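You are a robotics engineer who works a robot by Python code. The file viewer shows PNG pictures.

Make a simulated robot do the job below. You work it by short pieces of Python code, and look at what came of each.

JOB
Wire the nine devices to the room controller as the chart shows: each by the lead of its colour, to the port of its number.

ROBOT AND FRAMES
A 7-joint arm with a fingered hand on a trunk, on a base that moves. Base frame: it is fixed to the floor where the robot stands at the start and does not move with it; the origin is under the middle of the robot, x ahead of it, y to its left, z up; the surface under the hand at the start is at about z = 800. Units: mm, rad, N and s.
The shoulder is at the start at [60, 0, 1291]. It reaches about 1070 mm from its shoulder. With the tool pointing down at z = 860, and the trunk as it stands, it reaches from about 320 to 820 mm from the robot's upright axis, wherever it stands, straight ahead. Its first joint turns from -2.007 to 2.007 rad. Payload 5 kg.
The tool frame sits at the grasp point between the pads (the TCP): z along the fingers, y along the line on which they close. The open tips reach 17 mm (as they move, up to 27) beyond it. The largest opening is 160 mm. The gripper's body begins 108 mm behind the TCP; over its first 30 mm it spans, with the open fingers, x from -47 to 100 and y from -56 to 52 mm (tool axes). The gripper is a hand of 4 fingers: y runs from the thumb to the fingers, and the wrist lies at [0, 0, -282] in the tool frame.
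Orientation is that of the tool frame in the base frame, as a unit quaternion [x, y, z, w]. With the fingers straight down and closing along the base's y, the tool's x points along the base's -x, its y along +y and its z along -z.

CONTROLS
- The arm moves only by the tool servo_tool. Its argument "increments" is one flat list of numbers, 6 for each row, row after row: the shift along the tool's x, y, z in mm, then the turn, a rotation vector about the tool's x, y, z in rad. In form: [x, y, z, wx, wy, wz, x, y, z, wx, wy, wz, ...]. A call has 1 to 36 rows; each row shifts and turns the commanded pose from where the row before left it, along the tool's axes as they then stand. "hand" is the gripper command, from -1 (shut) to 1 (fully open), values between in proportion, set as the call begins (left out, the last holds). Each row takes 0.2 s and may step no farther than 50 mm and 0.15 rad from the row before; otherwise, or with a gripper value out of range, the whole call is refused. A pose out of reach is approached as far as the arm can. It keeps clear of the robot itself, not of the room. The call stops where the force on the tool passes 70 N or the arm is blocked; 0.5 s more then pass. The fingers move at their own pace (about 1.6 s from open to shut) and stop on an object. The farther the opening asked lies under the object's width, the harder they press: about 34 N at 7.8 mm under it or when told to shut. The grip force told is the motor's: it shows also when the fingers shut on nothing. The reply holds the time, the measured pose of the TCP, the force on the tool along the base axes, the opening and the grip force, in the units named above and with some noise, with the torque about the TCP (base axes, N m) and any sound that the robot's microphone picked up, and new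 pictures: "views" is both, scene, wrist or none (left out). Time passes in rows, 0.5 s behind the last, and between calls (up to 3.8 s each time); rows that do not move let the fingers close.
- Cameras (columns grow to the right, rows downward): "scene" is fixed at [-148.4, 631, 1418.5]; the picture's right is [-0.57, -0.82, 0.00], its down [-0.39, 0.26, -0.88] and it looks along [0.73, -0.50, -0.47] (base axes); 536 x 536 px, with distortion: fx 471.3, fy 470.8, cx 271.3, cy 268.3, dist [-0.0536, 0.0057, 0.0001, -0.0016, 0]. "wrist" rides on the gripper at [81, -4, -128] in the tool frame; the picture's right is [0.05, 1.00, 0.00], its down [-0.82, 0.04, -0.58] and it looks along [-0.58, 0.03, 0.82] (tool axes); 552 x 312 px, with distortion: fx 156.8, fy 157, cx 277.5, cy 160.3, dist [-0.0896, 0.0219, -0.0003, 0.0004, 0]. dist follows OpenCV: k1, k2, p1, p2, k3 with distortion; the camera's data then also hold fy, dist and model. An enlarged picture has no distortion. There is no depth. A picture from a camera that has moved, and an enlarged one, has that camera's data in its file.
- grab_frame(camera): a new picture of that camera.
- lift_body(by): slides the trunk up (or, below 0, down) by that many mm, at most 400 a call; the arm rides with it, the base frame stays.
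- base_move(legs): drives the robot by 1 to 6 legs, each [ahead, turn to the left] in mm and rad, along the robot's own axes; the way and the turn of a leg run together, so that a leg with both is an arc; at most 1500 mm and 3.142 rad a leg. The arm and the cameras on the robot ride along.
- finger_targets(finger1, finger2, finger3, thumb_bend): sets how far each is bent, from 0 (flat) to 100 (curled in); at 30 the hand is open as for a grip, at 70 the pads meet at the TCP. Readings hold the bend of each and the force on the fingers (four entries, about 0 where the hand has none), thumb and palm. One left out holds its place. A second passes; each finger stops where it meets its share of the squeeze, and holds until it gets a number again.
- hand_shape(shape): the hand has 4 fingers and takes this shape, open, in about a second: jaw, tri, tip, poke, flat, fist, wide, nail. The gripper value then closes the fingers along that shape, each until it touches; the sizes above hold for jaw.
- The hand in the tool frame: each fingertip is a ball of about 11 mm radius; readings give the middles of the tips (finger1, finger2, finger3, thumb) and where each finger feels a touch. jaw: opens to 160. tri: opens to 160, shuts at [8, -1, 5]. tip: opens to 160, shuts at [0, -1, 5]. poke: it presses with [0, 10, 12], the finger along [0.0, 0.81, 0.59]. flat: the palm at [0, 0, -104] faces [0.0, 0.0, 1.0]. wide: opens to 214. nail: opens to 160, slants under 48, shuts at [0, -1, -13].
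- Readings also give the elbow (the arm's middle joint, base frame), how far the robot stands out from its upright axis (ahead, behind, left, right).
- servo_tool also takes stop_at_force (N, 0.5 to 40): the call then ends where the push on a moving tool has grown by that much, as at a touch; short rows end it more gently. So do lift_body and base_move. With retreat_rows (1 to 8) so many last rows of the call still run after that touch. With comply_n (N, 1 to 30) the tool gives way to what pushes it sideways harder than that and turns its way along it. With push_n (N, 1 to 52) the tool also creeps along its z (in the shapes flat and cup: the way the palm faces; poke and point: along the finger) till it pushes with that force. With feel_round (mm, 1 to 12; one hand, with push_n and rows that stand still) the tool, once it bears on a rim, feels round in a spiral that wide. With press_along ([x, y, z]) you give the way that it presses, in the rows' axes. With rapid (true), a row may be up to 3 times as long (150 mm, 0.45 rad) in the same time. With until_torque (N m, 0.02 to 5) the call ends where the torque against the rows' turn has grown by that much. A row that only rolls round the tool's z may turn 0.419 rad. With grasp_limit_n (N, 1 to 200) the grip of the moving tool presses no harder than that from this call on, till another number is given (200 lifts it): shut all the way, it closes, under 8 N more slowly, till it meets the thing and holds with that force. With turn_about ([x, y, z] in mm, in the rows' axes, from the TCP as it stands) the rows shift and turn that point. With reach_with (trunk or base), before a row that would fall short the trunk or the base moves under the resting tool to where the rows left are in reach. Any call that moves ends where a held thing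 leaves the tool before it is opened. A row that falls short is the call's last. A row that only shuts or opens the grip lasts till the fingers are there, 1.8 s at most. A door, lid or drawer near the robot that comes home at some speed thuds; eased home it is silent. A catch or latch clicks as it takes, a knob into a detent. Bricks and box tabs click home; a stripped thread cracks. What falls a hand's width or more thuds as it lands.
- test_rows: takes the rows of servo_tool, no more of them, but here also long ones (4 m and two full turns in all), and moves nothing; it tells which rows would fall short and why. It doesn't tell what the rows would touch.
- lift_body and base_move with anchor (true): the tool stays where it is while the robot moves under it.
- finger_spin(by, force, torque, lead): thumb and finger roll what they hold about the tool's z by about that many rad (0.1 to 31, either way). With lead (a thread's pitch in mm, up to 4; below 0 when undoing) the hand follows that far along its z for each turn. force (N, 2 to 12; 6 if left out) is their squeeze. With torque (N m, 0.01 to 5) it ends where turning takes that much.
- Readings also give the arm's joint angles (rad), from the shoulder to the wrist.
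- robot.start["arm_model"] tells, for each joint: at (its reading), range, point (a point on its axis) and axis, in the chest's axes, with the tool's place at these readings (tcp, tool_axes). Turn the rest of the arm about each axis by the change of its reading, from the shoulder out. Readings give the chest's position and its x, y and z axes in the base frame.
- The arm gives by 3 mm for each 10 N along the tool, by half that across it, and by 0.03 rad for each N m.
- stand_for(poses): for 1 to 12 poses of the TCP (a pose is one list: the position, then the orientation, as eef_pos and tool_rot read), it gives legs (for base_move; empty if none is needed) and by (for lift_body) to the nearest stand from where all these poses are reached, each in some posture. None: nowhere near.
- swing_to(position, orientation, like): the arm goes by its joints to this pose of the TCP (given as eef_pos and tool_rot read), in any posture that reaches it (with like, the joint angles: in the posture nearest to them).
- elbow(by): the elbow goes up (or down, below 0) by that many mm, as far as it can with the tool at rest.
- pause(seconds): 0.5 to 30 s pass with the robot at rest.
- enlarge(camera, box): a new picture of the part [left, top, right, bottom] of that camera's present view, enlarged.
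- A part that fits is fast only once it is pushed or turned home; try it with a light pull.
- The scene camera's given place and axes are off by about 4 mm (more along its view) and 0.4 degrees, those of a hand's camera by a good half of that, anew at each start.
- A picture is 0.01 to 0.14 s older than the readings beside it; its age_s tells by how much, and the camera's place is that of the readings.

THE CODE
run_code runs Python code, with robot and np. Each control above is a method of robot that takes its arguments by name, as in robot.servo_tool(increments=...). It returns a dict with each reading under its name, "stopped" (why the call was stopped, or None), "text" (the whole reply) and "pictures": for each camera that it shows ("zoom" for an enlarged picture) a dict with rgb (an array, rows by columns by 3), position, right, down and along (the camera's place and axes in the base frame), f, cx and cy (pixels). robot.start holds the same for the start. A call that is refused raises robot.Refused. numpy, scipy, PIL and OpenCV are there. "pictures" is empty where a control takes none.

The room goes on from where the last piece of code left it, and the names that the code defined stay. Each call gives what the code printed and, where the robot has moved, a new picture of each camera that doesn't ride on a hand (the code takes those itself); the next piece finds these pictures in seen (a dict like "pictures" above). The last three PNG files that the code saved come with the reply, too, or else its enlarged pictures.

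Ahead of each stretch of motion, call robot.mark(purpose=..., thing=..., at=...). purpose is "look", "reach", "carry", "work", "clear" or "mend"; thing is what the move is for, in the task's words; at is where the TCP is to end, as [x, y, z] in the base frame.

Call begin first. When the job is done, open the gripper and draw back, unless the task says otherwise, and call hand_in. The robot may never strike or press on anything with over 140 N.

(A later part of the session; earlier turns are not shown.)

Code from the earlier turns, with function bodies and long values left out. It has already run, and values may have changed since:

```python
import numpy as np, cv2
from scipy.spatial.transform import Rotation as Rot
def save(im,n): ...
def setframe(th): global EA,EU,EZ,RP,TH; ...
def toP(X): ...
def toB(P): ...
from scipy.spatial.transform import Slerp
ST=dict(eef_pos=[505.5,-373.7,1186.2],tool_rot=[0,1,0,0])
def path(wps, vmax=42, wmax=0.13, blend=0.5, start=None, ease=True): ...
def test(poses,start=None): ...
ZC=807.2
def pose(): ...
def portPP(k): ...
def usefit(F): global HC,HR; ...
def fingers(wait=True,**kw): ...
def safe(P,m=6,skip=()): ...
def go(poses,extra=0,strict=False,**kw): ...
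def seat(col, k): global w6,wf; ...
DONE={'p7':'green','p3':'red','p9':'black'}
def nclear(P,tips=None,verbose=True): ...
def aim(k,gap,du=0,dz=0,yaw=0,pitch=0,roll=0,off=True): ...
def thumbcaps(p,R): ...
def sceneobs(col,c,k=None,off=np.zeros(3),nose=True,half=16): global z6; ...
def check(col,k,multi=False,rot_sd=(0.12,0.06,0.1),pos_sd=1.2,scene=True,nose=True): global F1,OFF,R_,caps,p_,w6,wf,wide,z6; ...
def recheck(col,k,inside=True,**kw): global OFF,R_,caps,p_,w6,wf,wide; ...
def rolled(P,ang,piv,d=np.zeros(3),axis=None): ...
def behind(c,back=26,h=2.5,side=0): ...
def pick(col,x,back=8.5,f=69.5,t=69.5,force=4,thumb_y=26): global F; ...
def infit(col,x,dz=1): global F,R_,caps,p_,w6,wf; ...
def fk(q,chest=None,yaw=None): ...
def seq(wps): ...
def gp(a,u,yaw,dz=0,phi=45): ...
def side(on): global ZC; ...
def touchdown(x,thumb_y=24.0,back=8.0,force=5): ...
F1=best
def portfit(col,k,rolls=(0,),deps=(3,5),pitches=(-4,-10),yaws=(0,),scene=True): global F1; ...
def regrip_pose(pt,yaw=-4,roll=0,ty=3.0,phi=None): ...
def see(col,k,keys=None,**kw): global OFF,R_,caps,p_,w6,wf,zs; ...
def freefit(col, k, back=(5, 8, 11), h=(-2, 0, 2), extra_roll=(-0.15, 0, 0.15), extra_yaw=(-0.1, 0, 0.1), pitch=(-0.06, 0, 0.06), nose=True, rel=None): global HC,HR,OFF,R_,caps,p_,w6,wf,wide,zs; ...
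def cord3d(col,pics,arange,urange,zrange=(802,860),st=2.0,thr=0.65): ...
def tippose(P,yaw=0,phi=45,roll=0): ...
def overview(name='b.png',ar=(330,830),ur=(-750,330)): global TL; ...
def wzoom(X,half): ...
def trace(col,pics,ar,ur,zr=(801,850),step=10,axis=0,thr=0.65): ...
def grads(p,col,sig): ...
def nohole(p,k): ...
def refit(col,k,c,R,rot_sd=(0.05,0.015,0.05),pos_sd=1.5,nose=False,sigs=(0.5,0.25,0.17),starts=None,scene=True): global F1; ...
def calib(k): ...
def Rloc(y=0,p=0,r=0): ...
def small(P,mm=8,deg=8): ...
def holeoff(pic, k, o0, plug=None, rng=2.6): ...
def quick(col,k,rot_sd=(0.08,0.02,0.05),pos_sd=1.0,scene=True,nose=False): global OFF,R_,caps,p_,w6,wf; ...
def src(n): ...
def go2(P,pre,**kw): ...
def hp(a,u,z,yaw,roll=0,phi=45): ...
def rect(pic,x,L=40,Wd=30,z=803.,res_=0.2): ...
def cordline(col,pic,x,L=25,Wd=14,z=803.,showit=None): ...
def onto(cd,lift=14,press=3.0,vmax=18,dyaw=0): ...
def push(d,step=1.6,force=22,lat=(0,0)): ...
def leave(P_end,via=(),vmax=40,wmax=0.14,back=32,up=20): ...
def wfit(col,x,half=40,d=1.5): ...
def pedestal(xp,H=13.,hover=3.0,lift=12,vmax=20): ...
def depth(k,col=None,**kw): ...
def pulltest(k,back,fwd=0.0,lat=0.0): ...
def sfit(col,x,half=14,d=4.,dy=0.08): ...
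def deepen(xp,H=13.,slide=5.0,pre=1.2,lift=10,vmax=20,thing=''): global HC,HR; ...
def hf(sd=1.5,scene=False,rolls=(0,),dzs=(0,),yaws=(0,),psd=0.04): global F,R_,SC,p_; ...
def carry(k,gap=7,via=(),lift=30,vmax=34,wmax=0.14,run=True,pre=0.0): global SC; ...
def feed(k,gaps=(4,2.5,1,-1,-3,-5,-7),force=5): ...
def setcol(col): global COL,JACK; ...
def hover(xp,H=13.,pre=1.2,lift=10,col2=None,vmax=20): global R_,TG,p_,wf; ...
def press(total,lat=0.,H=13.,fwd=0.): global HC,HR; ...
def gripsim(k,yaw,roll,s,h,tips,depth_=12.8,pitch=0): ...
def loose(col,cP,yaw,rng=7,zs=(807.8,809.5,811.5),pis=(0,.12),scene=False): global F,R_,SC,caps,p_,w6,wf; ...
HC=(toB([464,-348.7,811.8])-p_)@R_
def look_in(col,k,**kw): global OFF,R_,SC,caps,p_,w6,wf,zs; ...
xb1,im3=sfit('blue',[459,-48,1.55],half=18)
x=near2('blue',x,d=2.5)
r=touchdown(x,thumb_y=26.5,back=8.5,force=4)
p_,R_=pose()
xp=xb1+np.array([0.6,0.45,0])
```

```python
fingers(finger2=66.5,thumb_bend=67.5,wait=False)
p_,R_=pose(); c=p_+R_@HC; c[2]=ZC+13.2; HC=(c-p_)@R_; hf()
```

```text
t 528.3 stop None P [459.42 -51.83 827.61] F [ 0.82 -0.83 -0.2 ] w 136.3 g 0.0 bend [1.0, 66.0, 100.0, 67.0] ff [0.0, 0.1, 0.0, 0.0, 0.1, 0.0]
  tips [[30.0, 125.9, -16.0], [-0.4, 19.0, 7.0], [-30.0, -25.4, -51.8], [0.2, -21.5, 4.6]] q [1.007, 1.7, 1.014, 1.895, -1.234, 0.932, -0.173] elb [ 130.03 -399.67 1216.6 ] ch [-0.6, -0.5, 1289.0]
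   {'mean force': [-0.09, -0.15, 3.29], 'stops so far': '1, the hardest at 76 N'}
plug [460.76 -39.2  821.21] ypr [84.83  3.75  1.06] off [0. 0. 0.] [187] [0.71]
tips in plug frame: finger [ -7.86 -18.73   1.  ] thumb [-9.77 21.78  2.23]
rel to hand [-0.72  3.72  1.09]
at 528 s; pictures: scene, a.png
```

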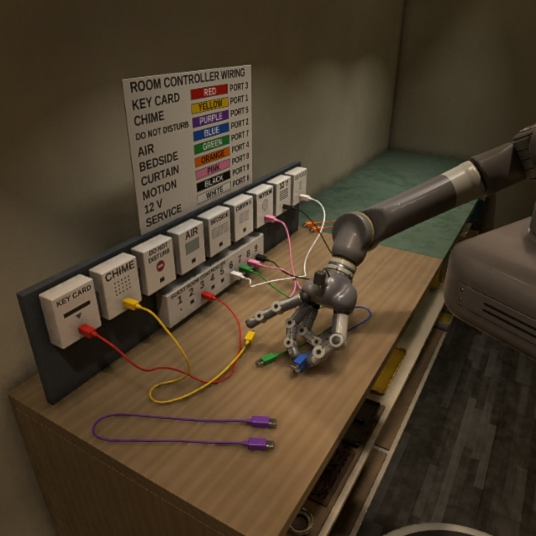

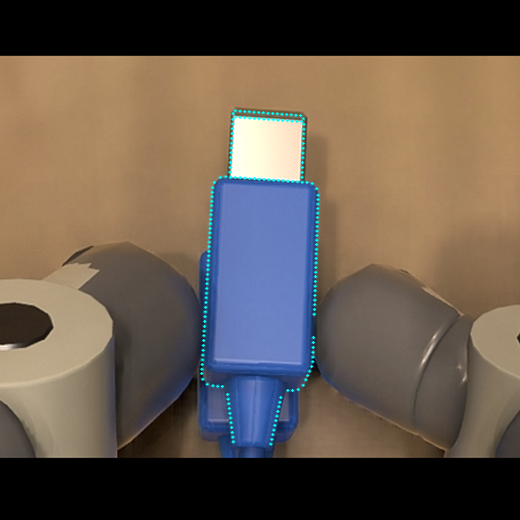

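```python
fingers(finger2=70.5,thumb_bend=70,wait=False); hf()
p0,R0=pose(); robot.mark(purpose='carry',thing='blue plug to port 2',at=[float(v) for v in p0+EZ*13])
go([(p0+EZ*5,R0),(p0+EZ*13,R0)]); fingers(finger2=75,thumb_bend=72,wait=False); hf(rolls=(0,.15,.3),yaws=(0,.15,.3))
```

```text
t 529.6 stop None P [459.48 -51.79 828.14] F [0.17 0.59 1.  ] w 123.7 g 10.0 bend [1.0, 62.0, 100.0, 72.0] ff [0.1, 10.4, 0.1, 0.1, 10.6, 0.0]
  tips [[30.0, 125.9, -16.0], [-0.2, 23.7, 12.1], [-30.0, -25.4, -51.8], [0.1, -7.8, 2.8]] q [1.009, 1.698, 1.016, 1.897, -1.234, 0.932, -0.173] elb [ 126.12 -402.81 1214.5 ] ch [-0.6, -0.4, 1289.0]
   {'mean force': [-0.11, -0.2, 2.64], 'touch': [None, [0.1, 17.4, 8.5], None, [-0.7, 1.4, 6.5]], 'stops so far': '1, the hardest at 76 N'}
plug [465.77 -40.12 823.75] ypr [104.73  -2.93  19.26] off [0. 0. 0.] [162] [0.75]
tips in plug frame: finger [ -9.74 -16.45   1.75] thumb [-5.05 15.77 -2.62]
rel to hand [19.19 -2.95 19.35]
t 530.6 stop None P [459.9  -52.88 839.79] F [-0.77  0.47 -0.4 ] w 123.2 g 10.1 bend [1.0, 62.0, 100.0, 70.0] ff [0.1, 10.6, 0.0, 0.1, 10.5, 0.0]
  tips [[30.0, 125.9, -16.0], [-0.2, 23.7, 12.1], [-30.0, -25.4, -51.8], [-0.8, -7.7, 0.8]] q [1.012, 1.677, 1.026, 1.916, -1.225, 0.935, -0.161] elb [ 130.8  -399.92 1227.3 ] ch [-0.5, -0.5, 1289.0]
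   {'touch': [None, [-0.2, 16.7, 8.1], None, [0.2, 1.6, 5.8]], "joints allow a turn about the tool's z of": [5.236, -2.793], 'stops so far': '1, the hardest at 76 N'}
t 531.5 stop None P [459.77 -52.54 839.64] F [0.92 0.78 0.4 ] w 126.1 g 10.5 bend [1.0, 63.0, 100.0, 70.0] ff [0.0, 10.3, 0.0, 0.1, 10.2, 0.1]
  tips [[30.0, 125.9, -16.0], [0.8, 22.7, 11.2], [-30.0, -25.4, -51.8], [0.1, -11.3, 5.5]] q [1.012, 1.677, 1.026, 1.916, -1.225, 0.937, -0.162] elb [ 130.8  -399.92 1227.3 ] ch [-0.5, -0.5, 1289.0]
   {'mean force': [0.18, -0.03, -0.21], 'touch': [None, [-0.3, 15.2, 8.8], None, [0.0, -1.2, 6.8]], 'stops so far': '1, the hardest at 76 N'}
plug [467.31 -41.17 835.84] ypr [100.5   -1.58  16.74] off [0. 0. 0.] [165] [0.77]
tips in plug frame: finger [ -7.65 -15.02   0.9 ] thumb [-3.03 18.53 -5.61]
rel to hand [15.16 -1.54 16.72]
at 532 s; pictures: scene, a.png
```

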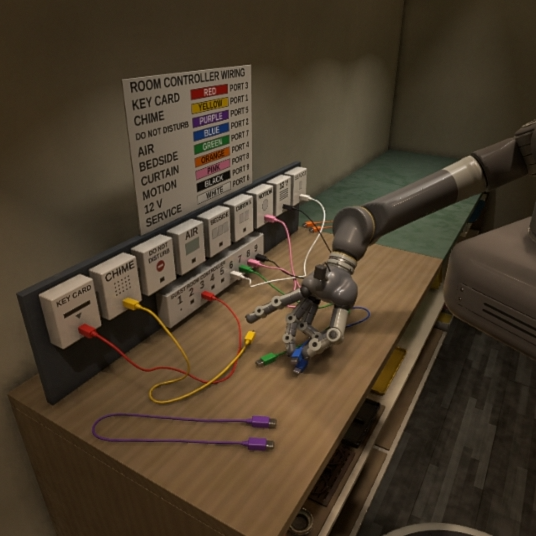

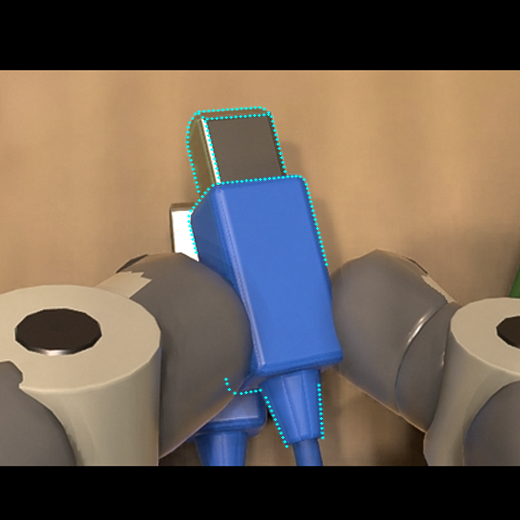

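```python
hf(sd=2.5,scene=True,dzs=(0,-2,-4))
print(portPP('p2'),toP(aim('p2',7)[0]))
P=carry('p2',gap=7,via=[(540,-60,885,0.45)],run=False)
```

```text
plug [466.2  -40.54 834.85] ypr [100.43  -1.17  15.5 ] off [-1.28  0.16 -0.06] [113, 146] [0.68, 0.81]
tips in plug frame: finger [ -8.01 -14.56   1.36] thumb [-3.46 19.13 -4.4 ]
rel to hand [15.09 -1.13 15.48]
[762.95 -77.66 845.64] [717.49 -68.15 847.15]
{'table': (25.7, 'thtip', 14), 'ctrl': (24.8, 'thtip', 15)}
16 every row is in reach
fingertips at the last pose, as now bent (base frame): [[704.0, 134.0, 913.0], [689.0, 220.0, 848.0], [614.0, 262.0, 854.0], [677.0, 251.0, 845.0]]
{'p3': (2.7, 'flink')}
at 532 s; pictures: scene, a.png
```

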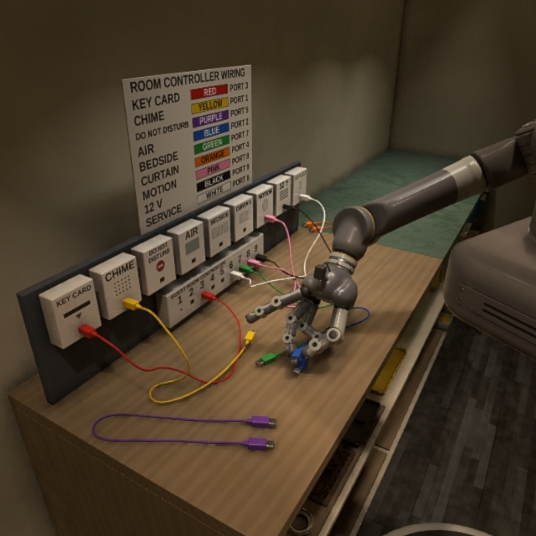

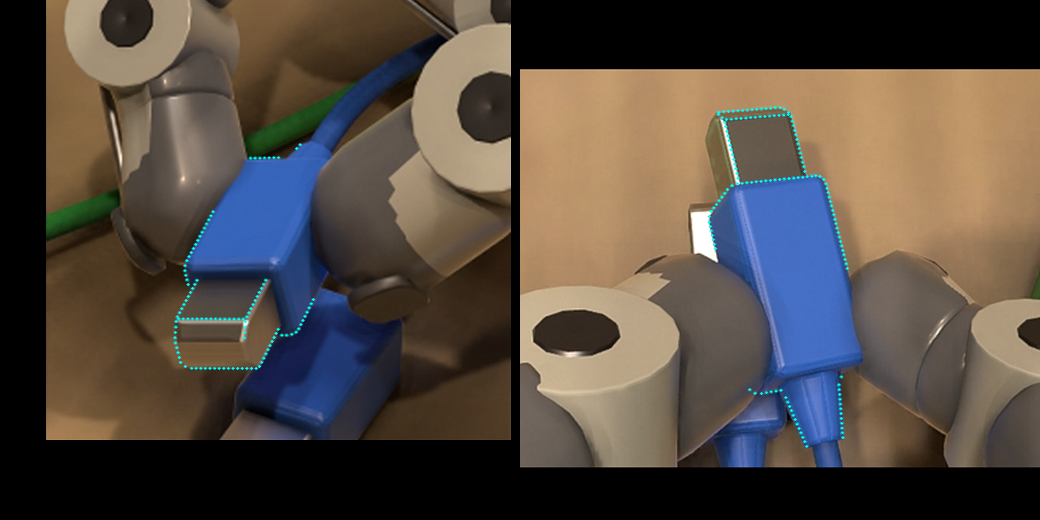

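```python
carry('p2',gap=7,via=[(540,-60,885,0.45)]); recheck('blue','p2',inside=False,scene=True)
```

```text
{'table': (25.7, 'thtip', 14), 'ctrl': (24.8, 'thtip', 15)}
16 every row is in reach
fingertips at the last pose, as now bent (base frame): [[704.0, 134.0, 913.0], [689.0, 220.0, 848.0], [614.0, 262.0, 854.0], [677.0, 251.0, 845.0]]
{'p3': (2.7, 'flink')}
t 535.8 stop None P [715.19 -67.99 847.5 ] F [ 1.17 -0.33  0.3 ] w 122.7 g 9.8 bend [1.0, 61.0, 100.0, 71.0] ff [0.0, 10.5, 0.1, 0.0, 10.4, 0.1]
  tips [[30.0, 125.9, -16.0], [0.5, 24.1, 10.4], [-30.0, -25.4, -51.8], [0.4, -7.0, 1.0]] q [-0.049, 1.312, 0.599, 1.81, 0.995, -1.262, 0.906] elb [ 414.71 -154.7  1353.8 ] ch [0.7, 0.7, 1288.9]
   {'touch': [None, [0.0, 18.3, 8.1], None, [0.3, 2.0, 4.9]], "joints allow a turn about the tool's z of": [2.618, -6.283], 'stops so far': '1, the hardest at 76 N'}
holes [('p1', np.float64(1.03)), ('p2', np.float64(0.99)), ('p4', np.float64(1.02)), ('p5', np.float64(1.01))] off [0.43 0.94 1.07] res [-0.04 -0.15  0.05 -0.02 -0.    0.04 -0.    0.08]
predicted [-9.36  0.04  0.86] [0.15 0.01 0.03]
ypr [ 2.7  -0.29 -1.05] [141, 0] [0.8, 0] tip [-9.77  2.42  1.98]
tips in plug frame: finger [ -9.46 -16.32   0.8 ] thumb [-6.3  15.97 -0.78]
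at 536 s; pictures: scene, a.png
```

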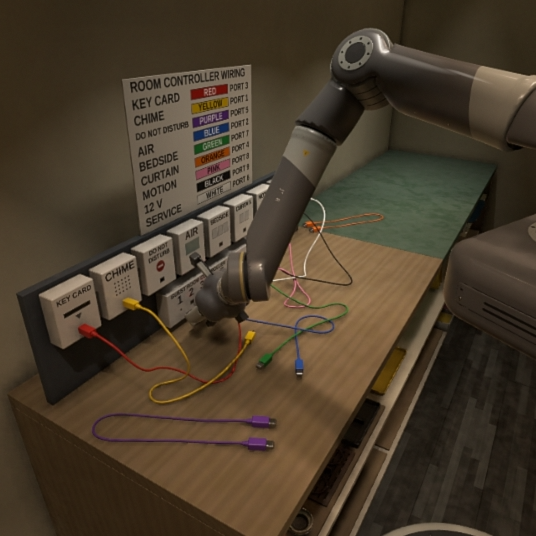

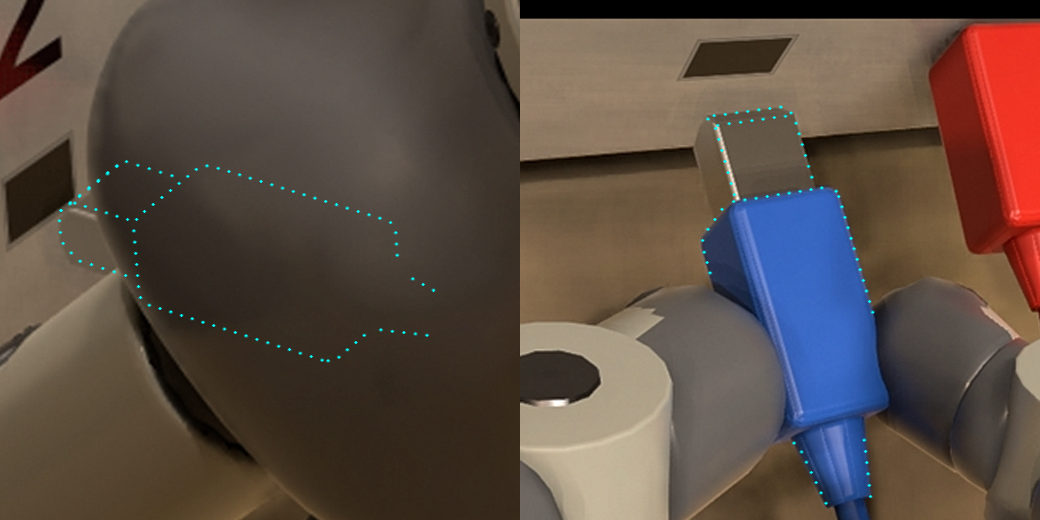

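```python
usefit(F1); print(nclear(aim('p2',-13)))
robot.mark(purpose='work',thing='blue plug into port 2',at=[float(v) for v in aim('p2',-12.8)[0]])
go(small([aim('p2',6),aim('p2',3),aim('p2',2)])); e=quick('blue','p2',scene=False); print(e)
```

```text
{'p3': (1.6, 'flink')}
t 536.6 stop None P [723.71 -68.72 847.32] F [ 0.41 -0.3   0.2 ] w 122.7 g 10.0 bend [1.0, 61.0, 100.0, 71.0] ff [0.0, 10.5, 0.1, 0.0, 10.4, 0.0]
  tips [[30.0, 125.9, -16.0], [0.5, 24.1, 10.4], [-30.0, -25.4, -51.8], [0.4, -7.0, 1.0]] q [-0.058, 1.321, 0.607, 1.768, 1.037, -1.246, 0.899] elb [ 415.3  -149.46 1358.3 ] ch [0.7, 0.7, 1288.9]
   {'touch': [None, [0.0, 18.1, 8.0], None, [0.4, 1.5, 4.7]], "joints allow a turn about the tool's z of": [2.618, -6.283], 'stops so far': '1, the hardest at 76 N'}
hole edges 23.8 off [0.29 0.95 1.01]
ypr [ 0.23 -0.18 -0.55] [142] [0.75] tip [-1.88  0.17  1.71]
tips in plug frame: finger [ -9.36 -16.39   0.37] thumb [-6.19 15.93 -0.84]
[-1.88  0.17  1.71]
at 537 s; pictures: scene, a.png, h.png
```

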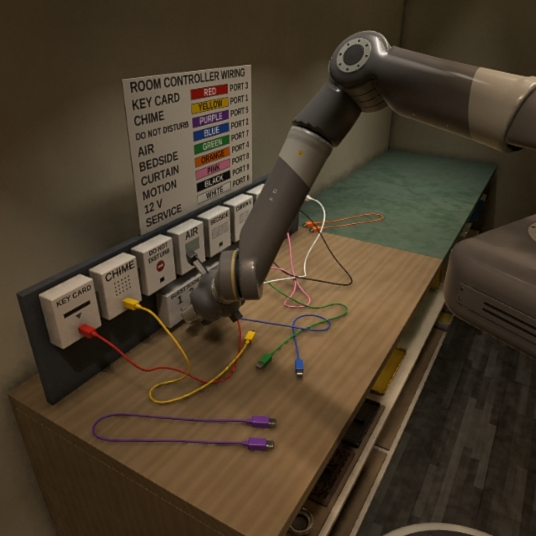

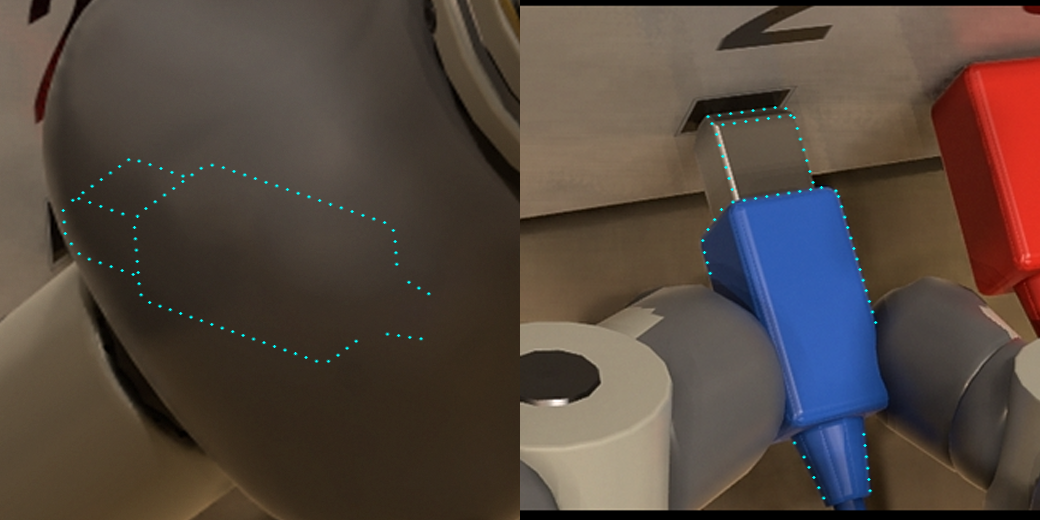

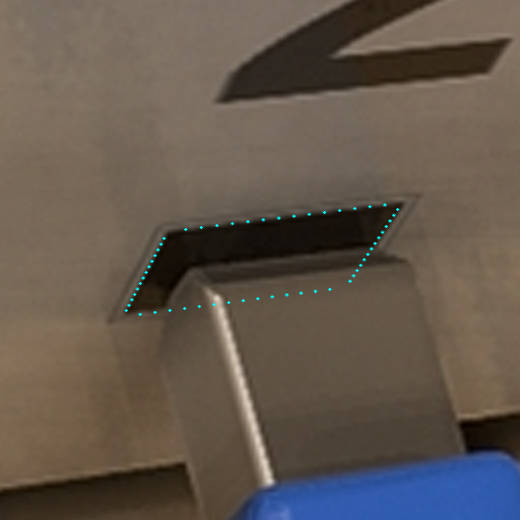

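```python
usefit(F1)
go(small([aim('p2',2,dz=-0.3)])); e=quick('blue','p2',scene=False); print(e)
```

```text
t 537.2 stop None P [722.35 -68.83 845.67] F [-0.24  0.89  0.5 ] w 122.7 g 10.3 bend [1.0, 61.0, 100.0, 71.0] ff [0.0, 10.6, 0.0, 0.1, 10.4, 0.1]
  tips [[30.0, 125.9, -16.0], [0.5, 24.1, 10.4], [-30.0, -25.4, -51.8], [0.4, -7.0, 1.0]] q [-0.058, 1.323, 0.609, 1.765, 1.044, -1.241, 0.897] elb [ 417.01 -150.04 1353.4 ] ch [0.6, 0.6, 1288.9]
   {'touch': [None, [0.0, 17.7, 8.3], None, [0.1, 2.3, 5.0]], "joints allow a turn about the tool's z of": [2.618, -6.283], 'stops so far': '1, the hardest at 76 N'}
hole edges 28.3 off [0.76 0.79 1.29]
ypr [-0.23 -0.12 -0.34] [144] [0.79] tip [-2.92 -0.3   0.46]
tips in plug frame: finger [ -9.33 -16.48   0.14] thumb [-6.12 15.83 -1.05]
[-2.92 -0.3   0.46]
at 537 s; pictures: scene, a.png, h.png
```

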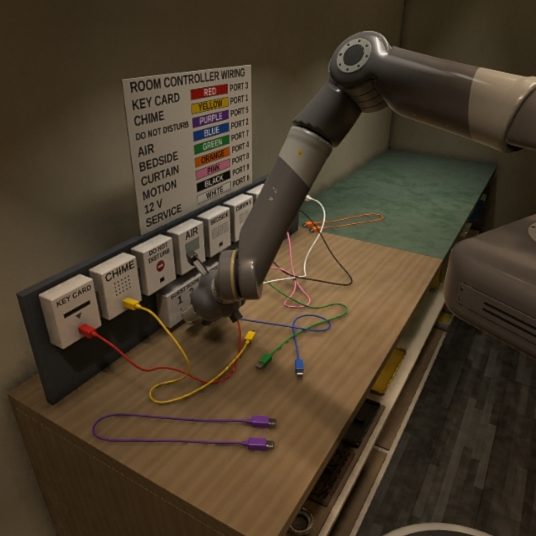

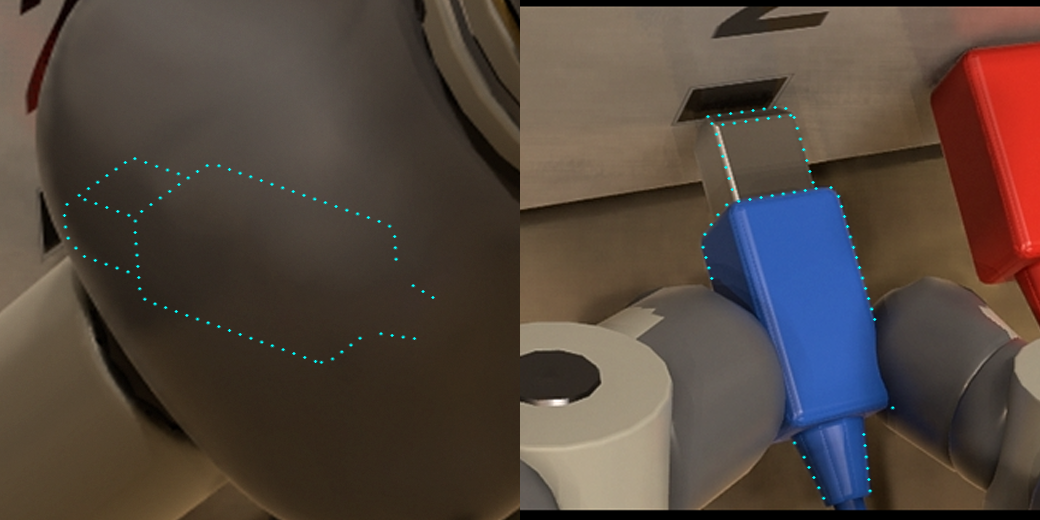

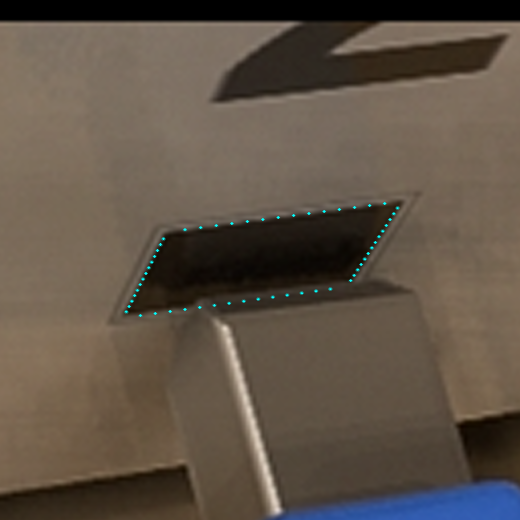

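```python
usefit(F1)
p0,R0=pose()
r=push(12,step=1.5,force=5,lat=(0.3,-0.3)); d=depth('p2',deps=(0,2.5,5,8)); print(d)
```

```text
t 538.7 stop stopped in row 5: the force on the tool changed by as much as was asked; the commanded pose now lies on the row's line, as far along as the tool got P [725.89 -68.16 844.3 ] F [-1.12  0.2  -0.7 ] w 120.9 g 11.2 bend [1.0, 61.0, 100.0, 72.0] ff [0.0, 10.8, 0.1, 0.0, 10.7, 0.0]
  tips [[30.0, 125.9, -16.0], [0.7, 25.7, 12.6], [-30.0, -25.4, -51.8], [0.1, -6.4, 0.4]] q [-0.061, 1.326, 0.607, 1.754, 1.045, -1.236, 0.892] elb [ 417.93 -147.16 1355.9 ] ch [0.6, 0.6, 1288.9]
   {'touch': [None, [0.9, 18.7, 8.2], None, [0.4, 3.7, 3.8]], "joints allow a turn about the tool's z of": [2.618, -6.283], 'stops so far': '1, the hardest at 76 N', 'stopped in row 5': "the force on the tool changed by as much as was asked; the commanded pose now lies on the row's line, as far along as the tool got"}
holes [('p1', np.float64(1.04)), ('p4', np.float64(1.01)), ('p5', np.float64(0.97))] off [ 0.31 -0.32  0.21] res [-0.01 -0.35 -0.03  0.02  0.03  0.1 ]
ypr [ 0.07 -0.22  5.6 ] tip [-0.95 -1.84 -1.34] [0.76] [164]
tips in plug frame: finger [ -7.2  -17.55   0.36] thumb [-5.72 16.59 -3.02]
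[-0.95 -1.84 -1.34]
at 539 s; pictures: scene, a.png
```

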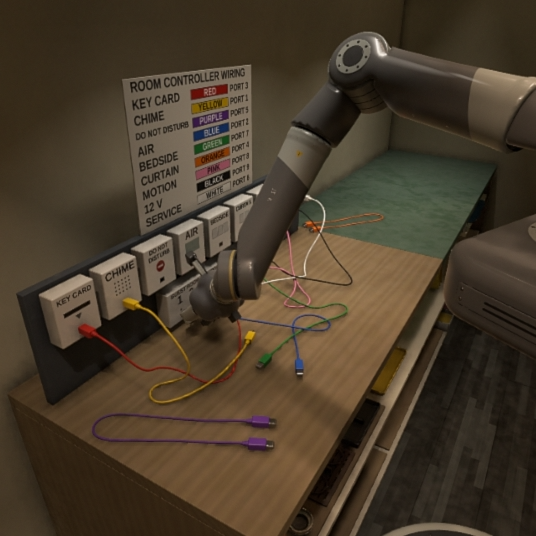

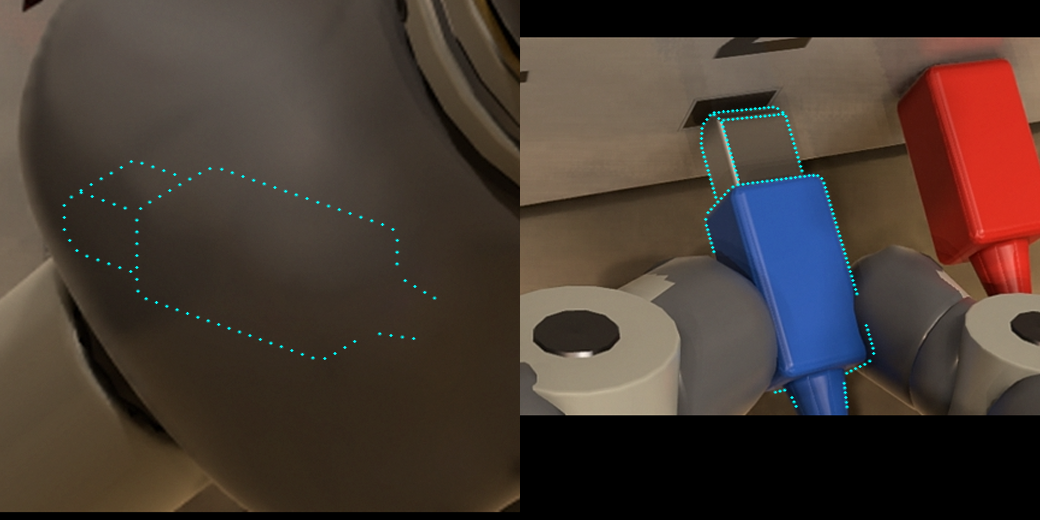

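```python
usefit(F1); e=quick('blue','p2',scene=False,rot_sd=(0.08,0.03,0.1),pos_sd=1.5); print(e); print(toP(pose()[0]))
```

```text
hole edges 25.2 off [ 0.53 -0.31  0.3 ]
ypr [ 0.3  -0.49  5.58] [151] [0.75] tip [-0.3  -2.25 -2.22]
tips in plug frame: finger [ -7.69 -16.88   1.44] thumb [-6.08 17.26 -1.94]
[-0.3  -2.25 -2.22]
[725.89 -68.16 844.3 ]
at 539 s; pictures: a.png, h.png
```

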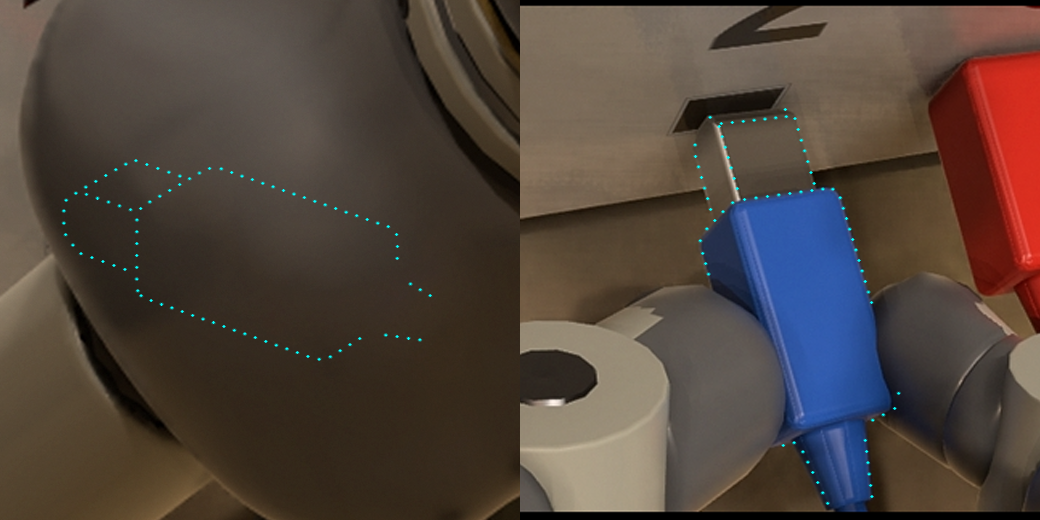

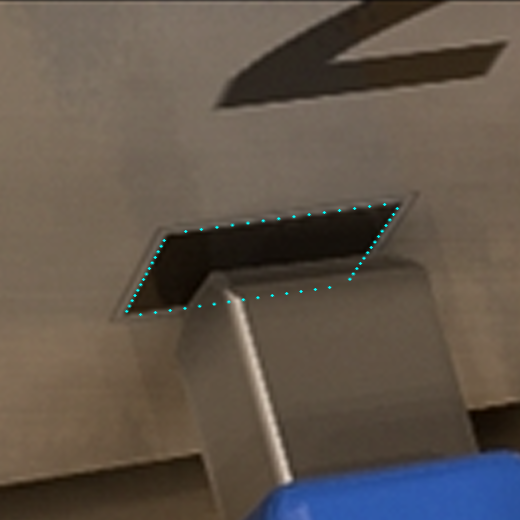

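```python
usefit(F1); print(nclear(aim('p2',-13)))
go(small([aim('p2',2.0),aim('p2',1.3)])); e=quick('blue','p2',scene=False); print(e)
```

```text
{'p3': (3.0, 'flink')}
t 539.8 stop None P [724.95 -66.63 845.8 ] F [-0.37  0.62  0.5 ] w 120.9 g 10.8 bend [1.0, 61.0, 100.0, 72.0] ff [0.0, 10.8, 0.1, 0.1, 10.7, 0.0]
  tips [[30.0, 125.9, -16.0], [0.7, 25.7, 12.6], [-30.0, -25.4, -51.8], [0.1, -6.4, 0.4]] q [-0.124, 1.335, 0.585, 1.728, 1.127, -1.323, 0.88] elb [ 425.35 -126.   1346.3 ] ch [0.7, 0.4, 1288.9]
   {'touch': [None, [0.1, 18.5, 8.1], None, [0.0, 3.0, 4.5]], "joints allow a turn about the tool's z of": [2.443, -6.283], 'stops so far': '1, the hardest at 76 N'}
hole edges 23.6 off [0.57 0.11 0.09]
ypr [-0.65 -0.12  0.29] [167] [0.63] tip [-1.27 -1.01 -0.34]
tips in plug frame: finger [ -7.59 -16.85   1.66] thumb [-6.25 17.3  -1.67]
[-1.27 -1.01 -0.34]
at 540 s; pictures: scene, a.png, h.png
```

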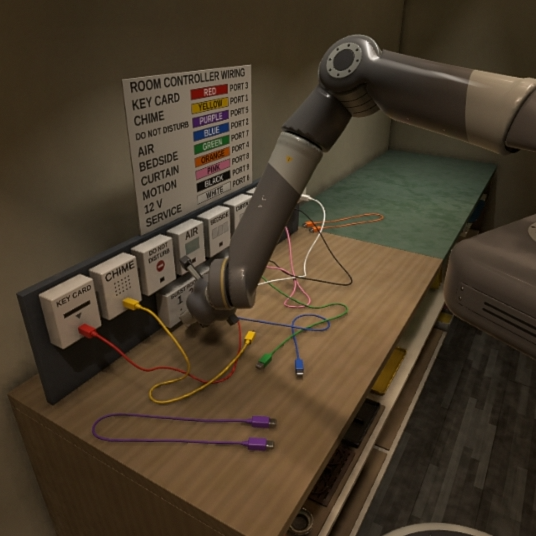

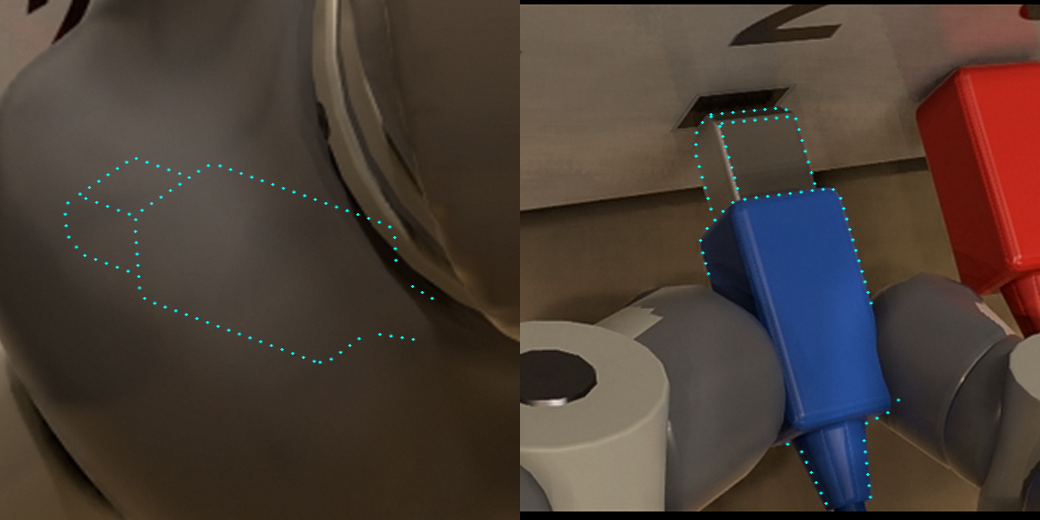

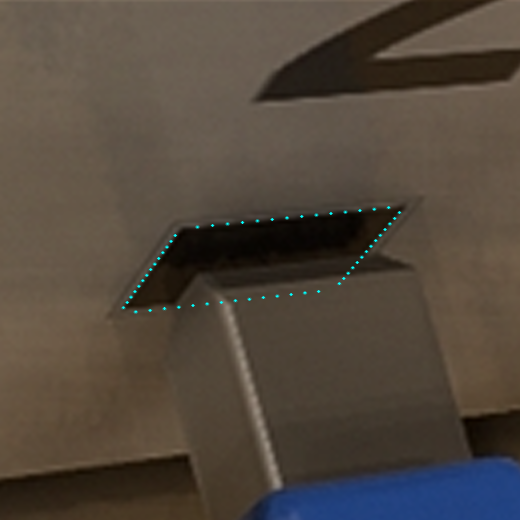

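```python
usefit(F1)
r=push(10,step=1.25,force=4,lat=(1.0,0.8)); d=depth('p2',deps=(0,2.5,5,8)); print(d)
```

```text
t 541.8 stop stopped in row 7: the force on the tool changed by as much as was asked; the commanded pose now lies on the row's line, as far along as the tool got P [730.01 -64.12 844.63] F [-1.74 -0.4   0.4 ] w 120.8 g 10.8 bend [1.0, 61.0, 100.0, 72.0] ff [0.0, 10.9, 0.0, 0.0, 10.2, 0.1]
  tips [[30.0, 125.9, -16.0], [0.7, 25.7, 12.6], [-30.0, -25.4, -51.8], [0.1, -6.4, 0.4]] q [-0.131, 1.339, 0.585, 1.707, 1.133, -1.312, 0.866] elb [ 427.08 -125.6  1346.4 ] ch [0.5, 0.5, 1288.9]
   {'touch': [None, [-0.3, 18.0, 8.2], None, [0.1, 3.1, 4.9]], "joints allow a turn about the tool's z of": [2.618, -6.283], 'stops so far': '1, the hardest at 76 N', 'stopped in row 7': "the force on the tool changed by as much as was asked; the commanded pose now lies on the row's line, as far along as the tool got"}
holes [('p1', np.float64(0.95)), ('p4', np.float64(0.95)), ('p5', np.float64(0.96))] off [ 1.16 -0.64  1.35] res [-0.01 -0.32 -0.03  0.03  0.04  0.08]
ypr [-2.73  1.82  0.34] tip [ 4.08 -0.48 -0.79] [0.9] [116]
tips in plug frame: finger [ -6.8  -16.9    1.06] thumb [-6.56 17.28 -2.33]
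[ 4.08 -0.48 -0.79]
at 542 s; pictures: scene, a.png
```

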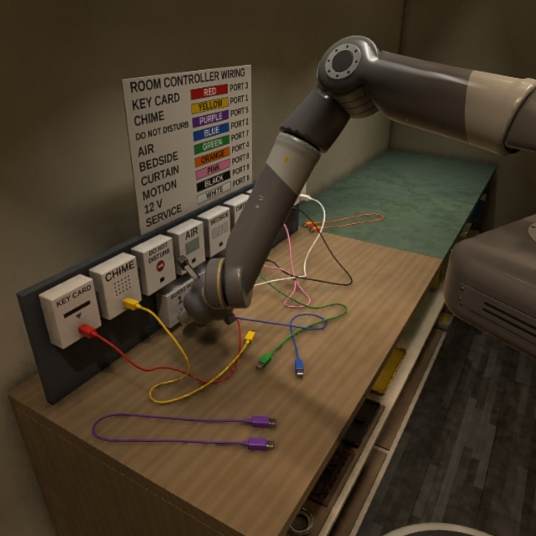

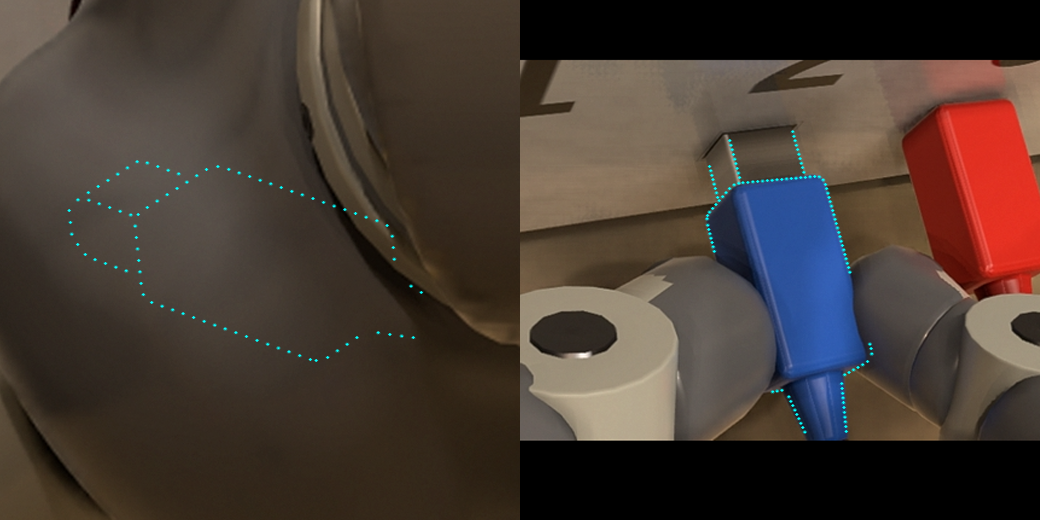

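```python
r=push(13.5,step=1.6,force=18,lat=(-0.3,0.8)); d=depth('p2'); print(d)
```

```text
t 544.0 stop None P [740.55 -65.37 846.59] F [-7.53  0.45 -0.3 ] w 118.7 g 11.5 bend [1.0, 60.0, 100.0, 73.0] ff [0.0, 11.6, 0.0, 0.0, 11.6, 0.0]
  tips [[30.0, 125.9, -16.0], [-0.3, 27.6, 11.9], [-30.0, -25.4, -51.8], [-0.4, -4.7, -1.2]] q [-0.141, 1.346, 0.583, 1.669, 1.143, -1.292, 0.831] elb [ 425.05 -119.12 1344.7 ] ch [0.1, 0.4, 1289.9]
   {'touch': [None, [-0.3, 20.9, 8.1], None, [0.0, 4.7, 3.6]], "joints allow a turn about the tool's z of": [2.618, -6.283], 'heard': 'snap', 'stops so far': '1, the hardest at 76 N'}
holes [('p1', np.float64(1.01)), ('p4', np.float64(0.96)), ('p5', np.float64(0.95))] off [ 0.82  1.15 -0.84] res [-0.01 -0.38 -0.03  0.03  0.04  0.1 ]
ypr [-0.29  1.21 -0.48] tip [11.85 -0.21 -0.2 ] [1.02] [91]
tips in plug frame: finger [ -6.73 -16.53   0.92] thumb [-5.3  18.22 -1.33]
[11.85 -0.21 -0.2 ]
at 544 s; pictures: scene, a.png
```

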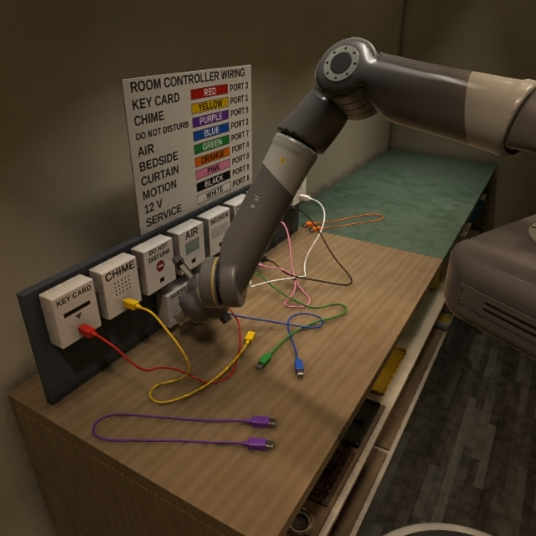

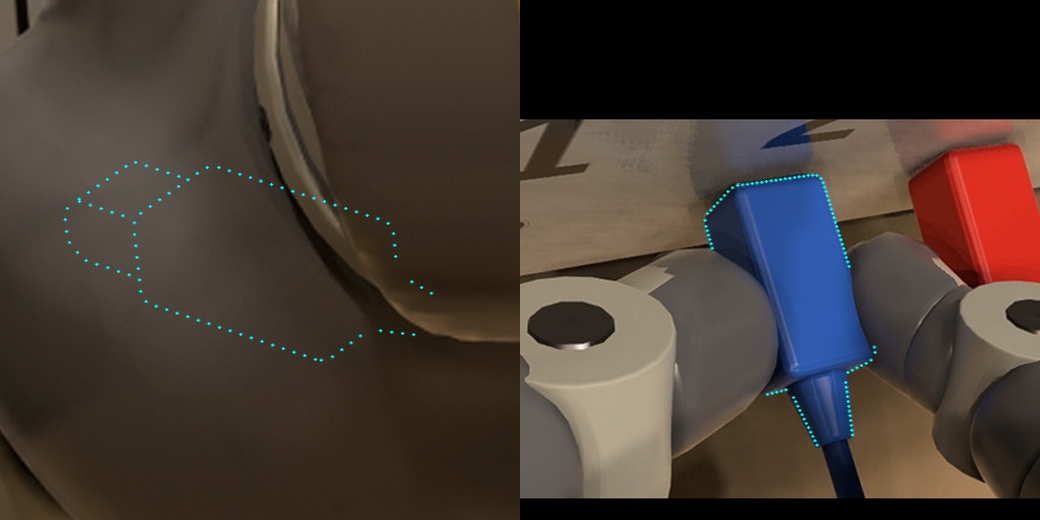

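```python
r,f,d=pulltest('p2',6.6)
```

```text
t 545.1 stop None P [738.42 -64.53 846.56] F [ 3.26  0.12 -2.7 ] w 119.9 g 11.4 bend [1.0, 60.0, 100.0, 73.0] ff [0.1, 11.1, 0.0, 0.0, 11.6, 0.1]
  tips [[30.0, 125.9, -16.0], [-0.3, 27.6, 11.9], [-30.0, -25.4, -51.8], [0.2, -3.1, -0.5]] q [-0.138, 1.339, 0.583, 1.682, 1.138, -1.293, 0.838] elb [ 424.83 -121.   1343.  ] ch [-0.3, 0.5, 1289.7]
   {'mean force': [3.13, 1.58, -2.29], 'touch': [None, [0.2, 20.1, 8.9], None, [0.2, 3.8, 3.8]], "joints allow a turn about the tool's z of": [2.618, -6.283], 'stops so far': '1, the hardest at 76 N'}
holes [('p1', np.float64(0.9)), ('p4', np.float64(0.93)), ('p5', np.float64(0.96))] off [1.66 0.08 0.95] res [-0.02 -0.21 -0.    0.03  0.02  0.07]
ypr [-0.46  2.29 -0.77] tip [11.92 -0.24 -0.19] [1.02] [68]
tips in plug frame: finger [ -8.02 -16.87   1.79] thumb [-6.39 16.17  0.34]
pull [ 3.5   0.1  -2.29] depth [11.92 -0.24 -0.19]
at 545 s; pictures: scene, a.png
```

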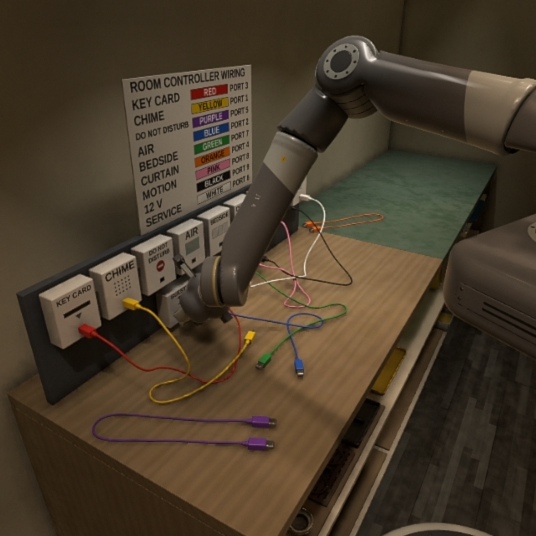

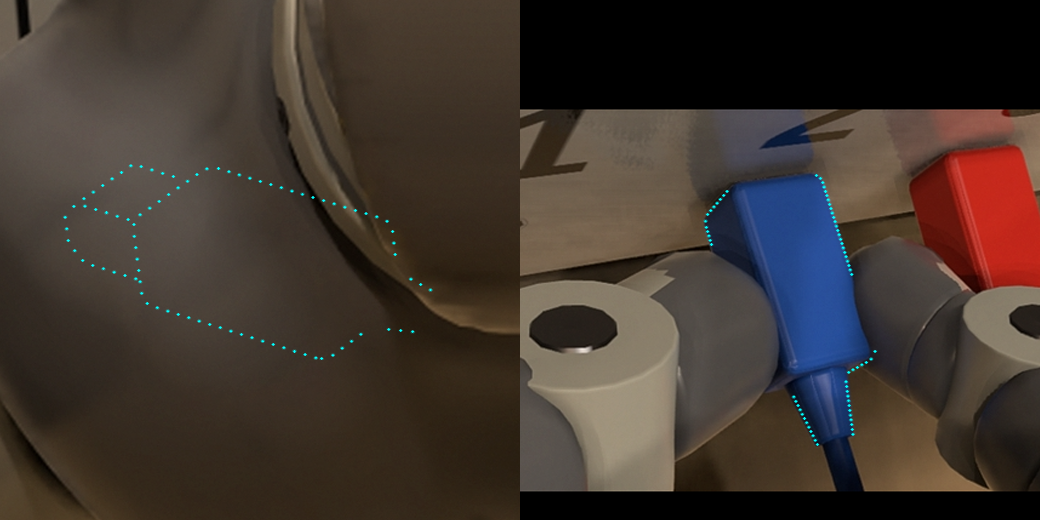

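```python
robot.mark(purpose='clear',thing='blue plug',at=[float(v) for v in pose()[0]-EA*40+EZ*25])
fingers(finger2=61,thumb_bend=67,wait=False); print(nclear(pose()))
im=seat('blue','p2'); save(im,'a.png'); DONE['p2']='blue'
overview()
```

```text
t 546.4 stop None P [738.14 -65.66 847.73] F [-0.7  -0.78  0.3 ] w 131.8 g 0.8 bend [1.0, 60.0, 100.0, 68.0] ff [0.1, 0.9, 0.1, 0.0, 0.0, 0.0]
  tips [[30.0, 125.9, -16.0], [0.3, 30.1, 5.8], [-30.0, -25.4, -51.8], [0.0, -16.2, 4.2]] q [-0.14, 1.339, 0.583, 1.684, 1.143, -1.299, 0.841] elb [ 430.63 -124.18 1345.7 ] ch [0.5, 1.5, 1290.5]
   {'mean force': [0.37, -0.01, -0.36], 'touch': [None, [0.2, 21.3, 2.6], None, None], 'stops so far': '1, the hardest at 76 N'}
{'p3': (4.0, 'ftip')}
seat: gap 0.4 roll 0.0 score 0.53 holes 2
at 546 s; pictures: scene, a.png, b.png
```

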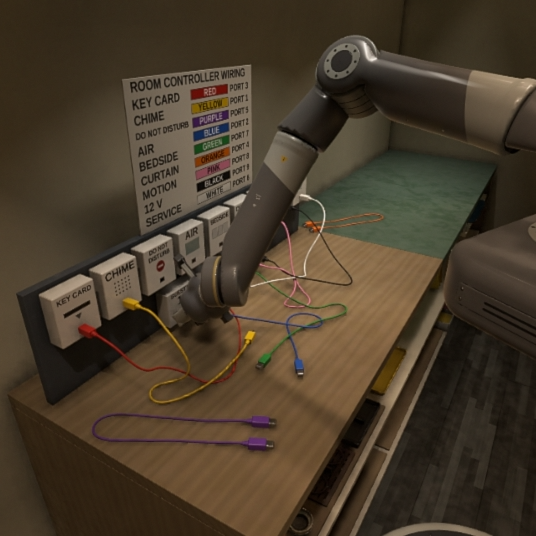

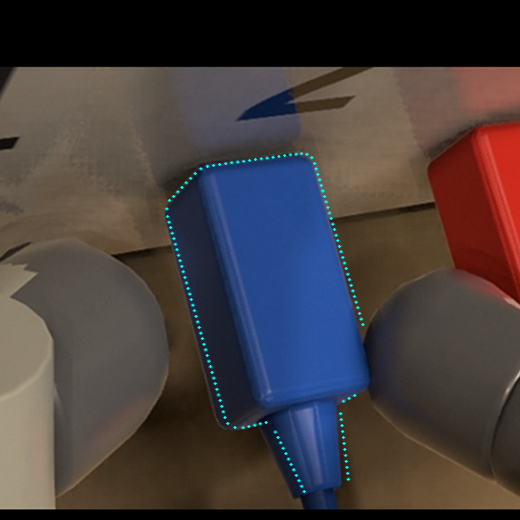

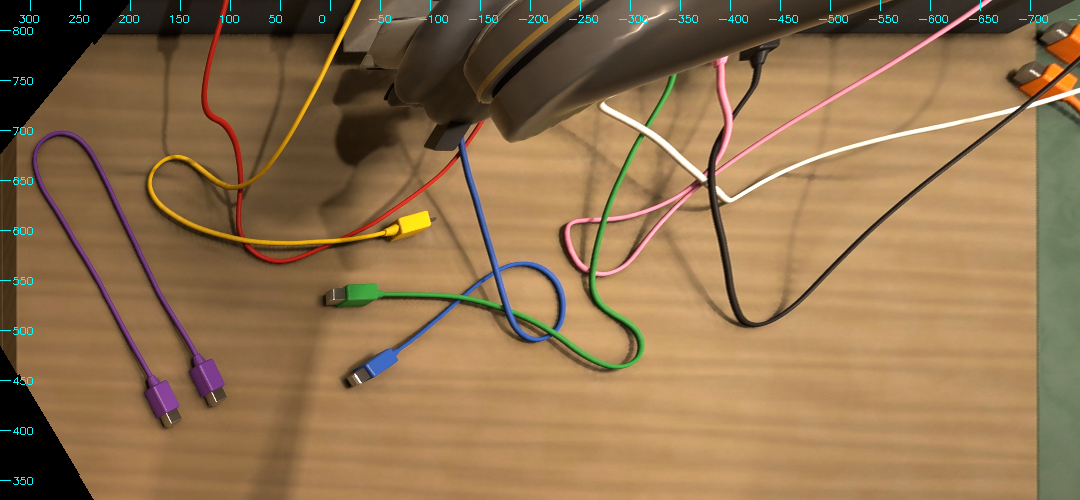

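```python
SC=robot.grab_frame(camera='scene')['pictures']['scene']
setcol('green'); xg2,im1=sfit('green',np.array([535,-27,np.radians(92)]))
setcol('yellow'); xy2,im2=sfit('yellow',np.array([603,-78,np.radians(-77)]))
save(np.hstack([im1,im2]),'a.png')
x=xy2; E=gp(*x,dz=16)
p0,R0=pose(); Rm=Slerp([0,1],Rot.from_matrix([R0,E[1]]))
W=[(p0-EA*10+EZ*3-EU*1.2,R0),(p0-EA*40+EZ*24-EU*2,R0),(toB([650,-60,888]),Rm(0.4).as_matrix()),(E[0]+EZ*22,Rm(0.95).as_matrix()),E]
P=safe(path(W,vmax=30,wmax=0.14)); test(P)
for q in P[:6]: print(toP(q[0]),nclear(q))
```

```text
green [531.69 -20.33   1.61] 92.4 [170] [0.9]
yellow [600.24 -71.67  -1.3 ] -74.4 [121] [1.06]
{'table': (15.9, 'thtip', 10), 'ctrl': (16.6, 'thtip', 0), 'dev': (39.0, 'cam', 0)}
11 every row is in reach
fingertips at the last pose, as now bent (base frame): [[476.0, 111.0, 866.0], [545.0, 178.0, 829.0], [546.0, 261.0, 849.0], [579.0, 209.0, 831.0]]
[724.72 -66.95 853.14] {'p3': (10.5, 'ftip'), 'p2': (2.4, 'ttip')}
[701.52 -67.25 868.73] {'p2': (14.6, 'ttipB')}
[683.81 -65.38 876.57] {}
[667.89 -62.9  881.64] {}
[652.77 -61.13 883.15] {}
[638.63 -60.24 880.27] {}
at 546 s; pictures: scene, a.png
```

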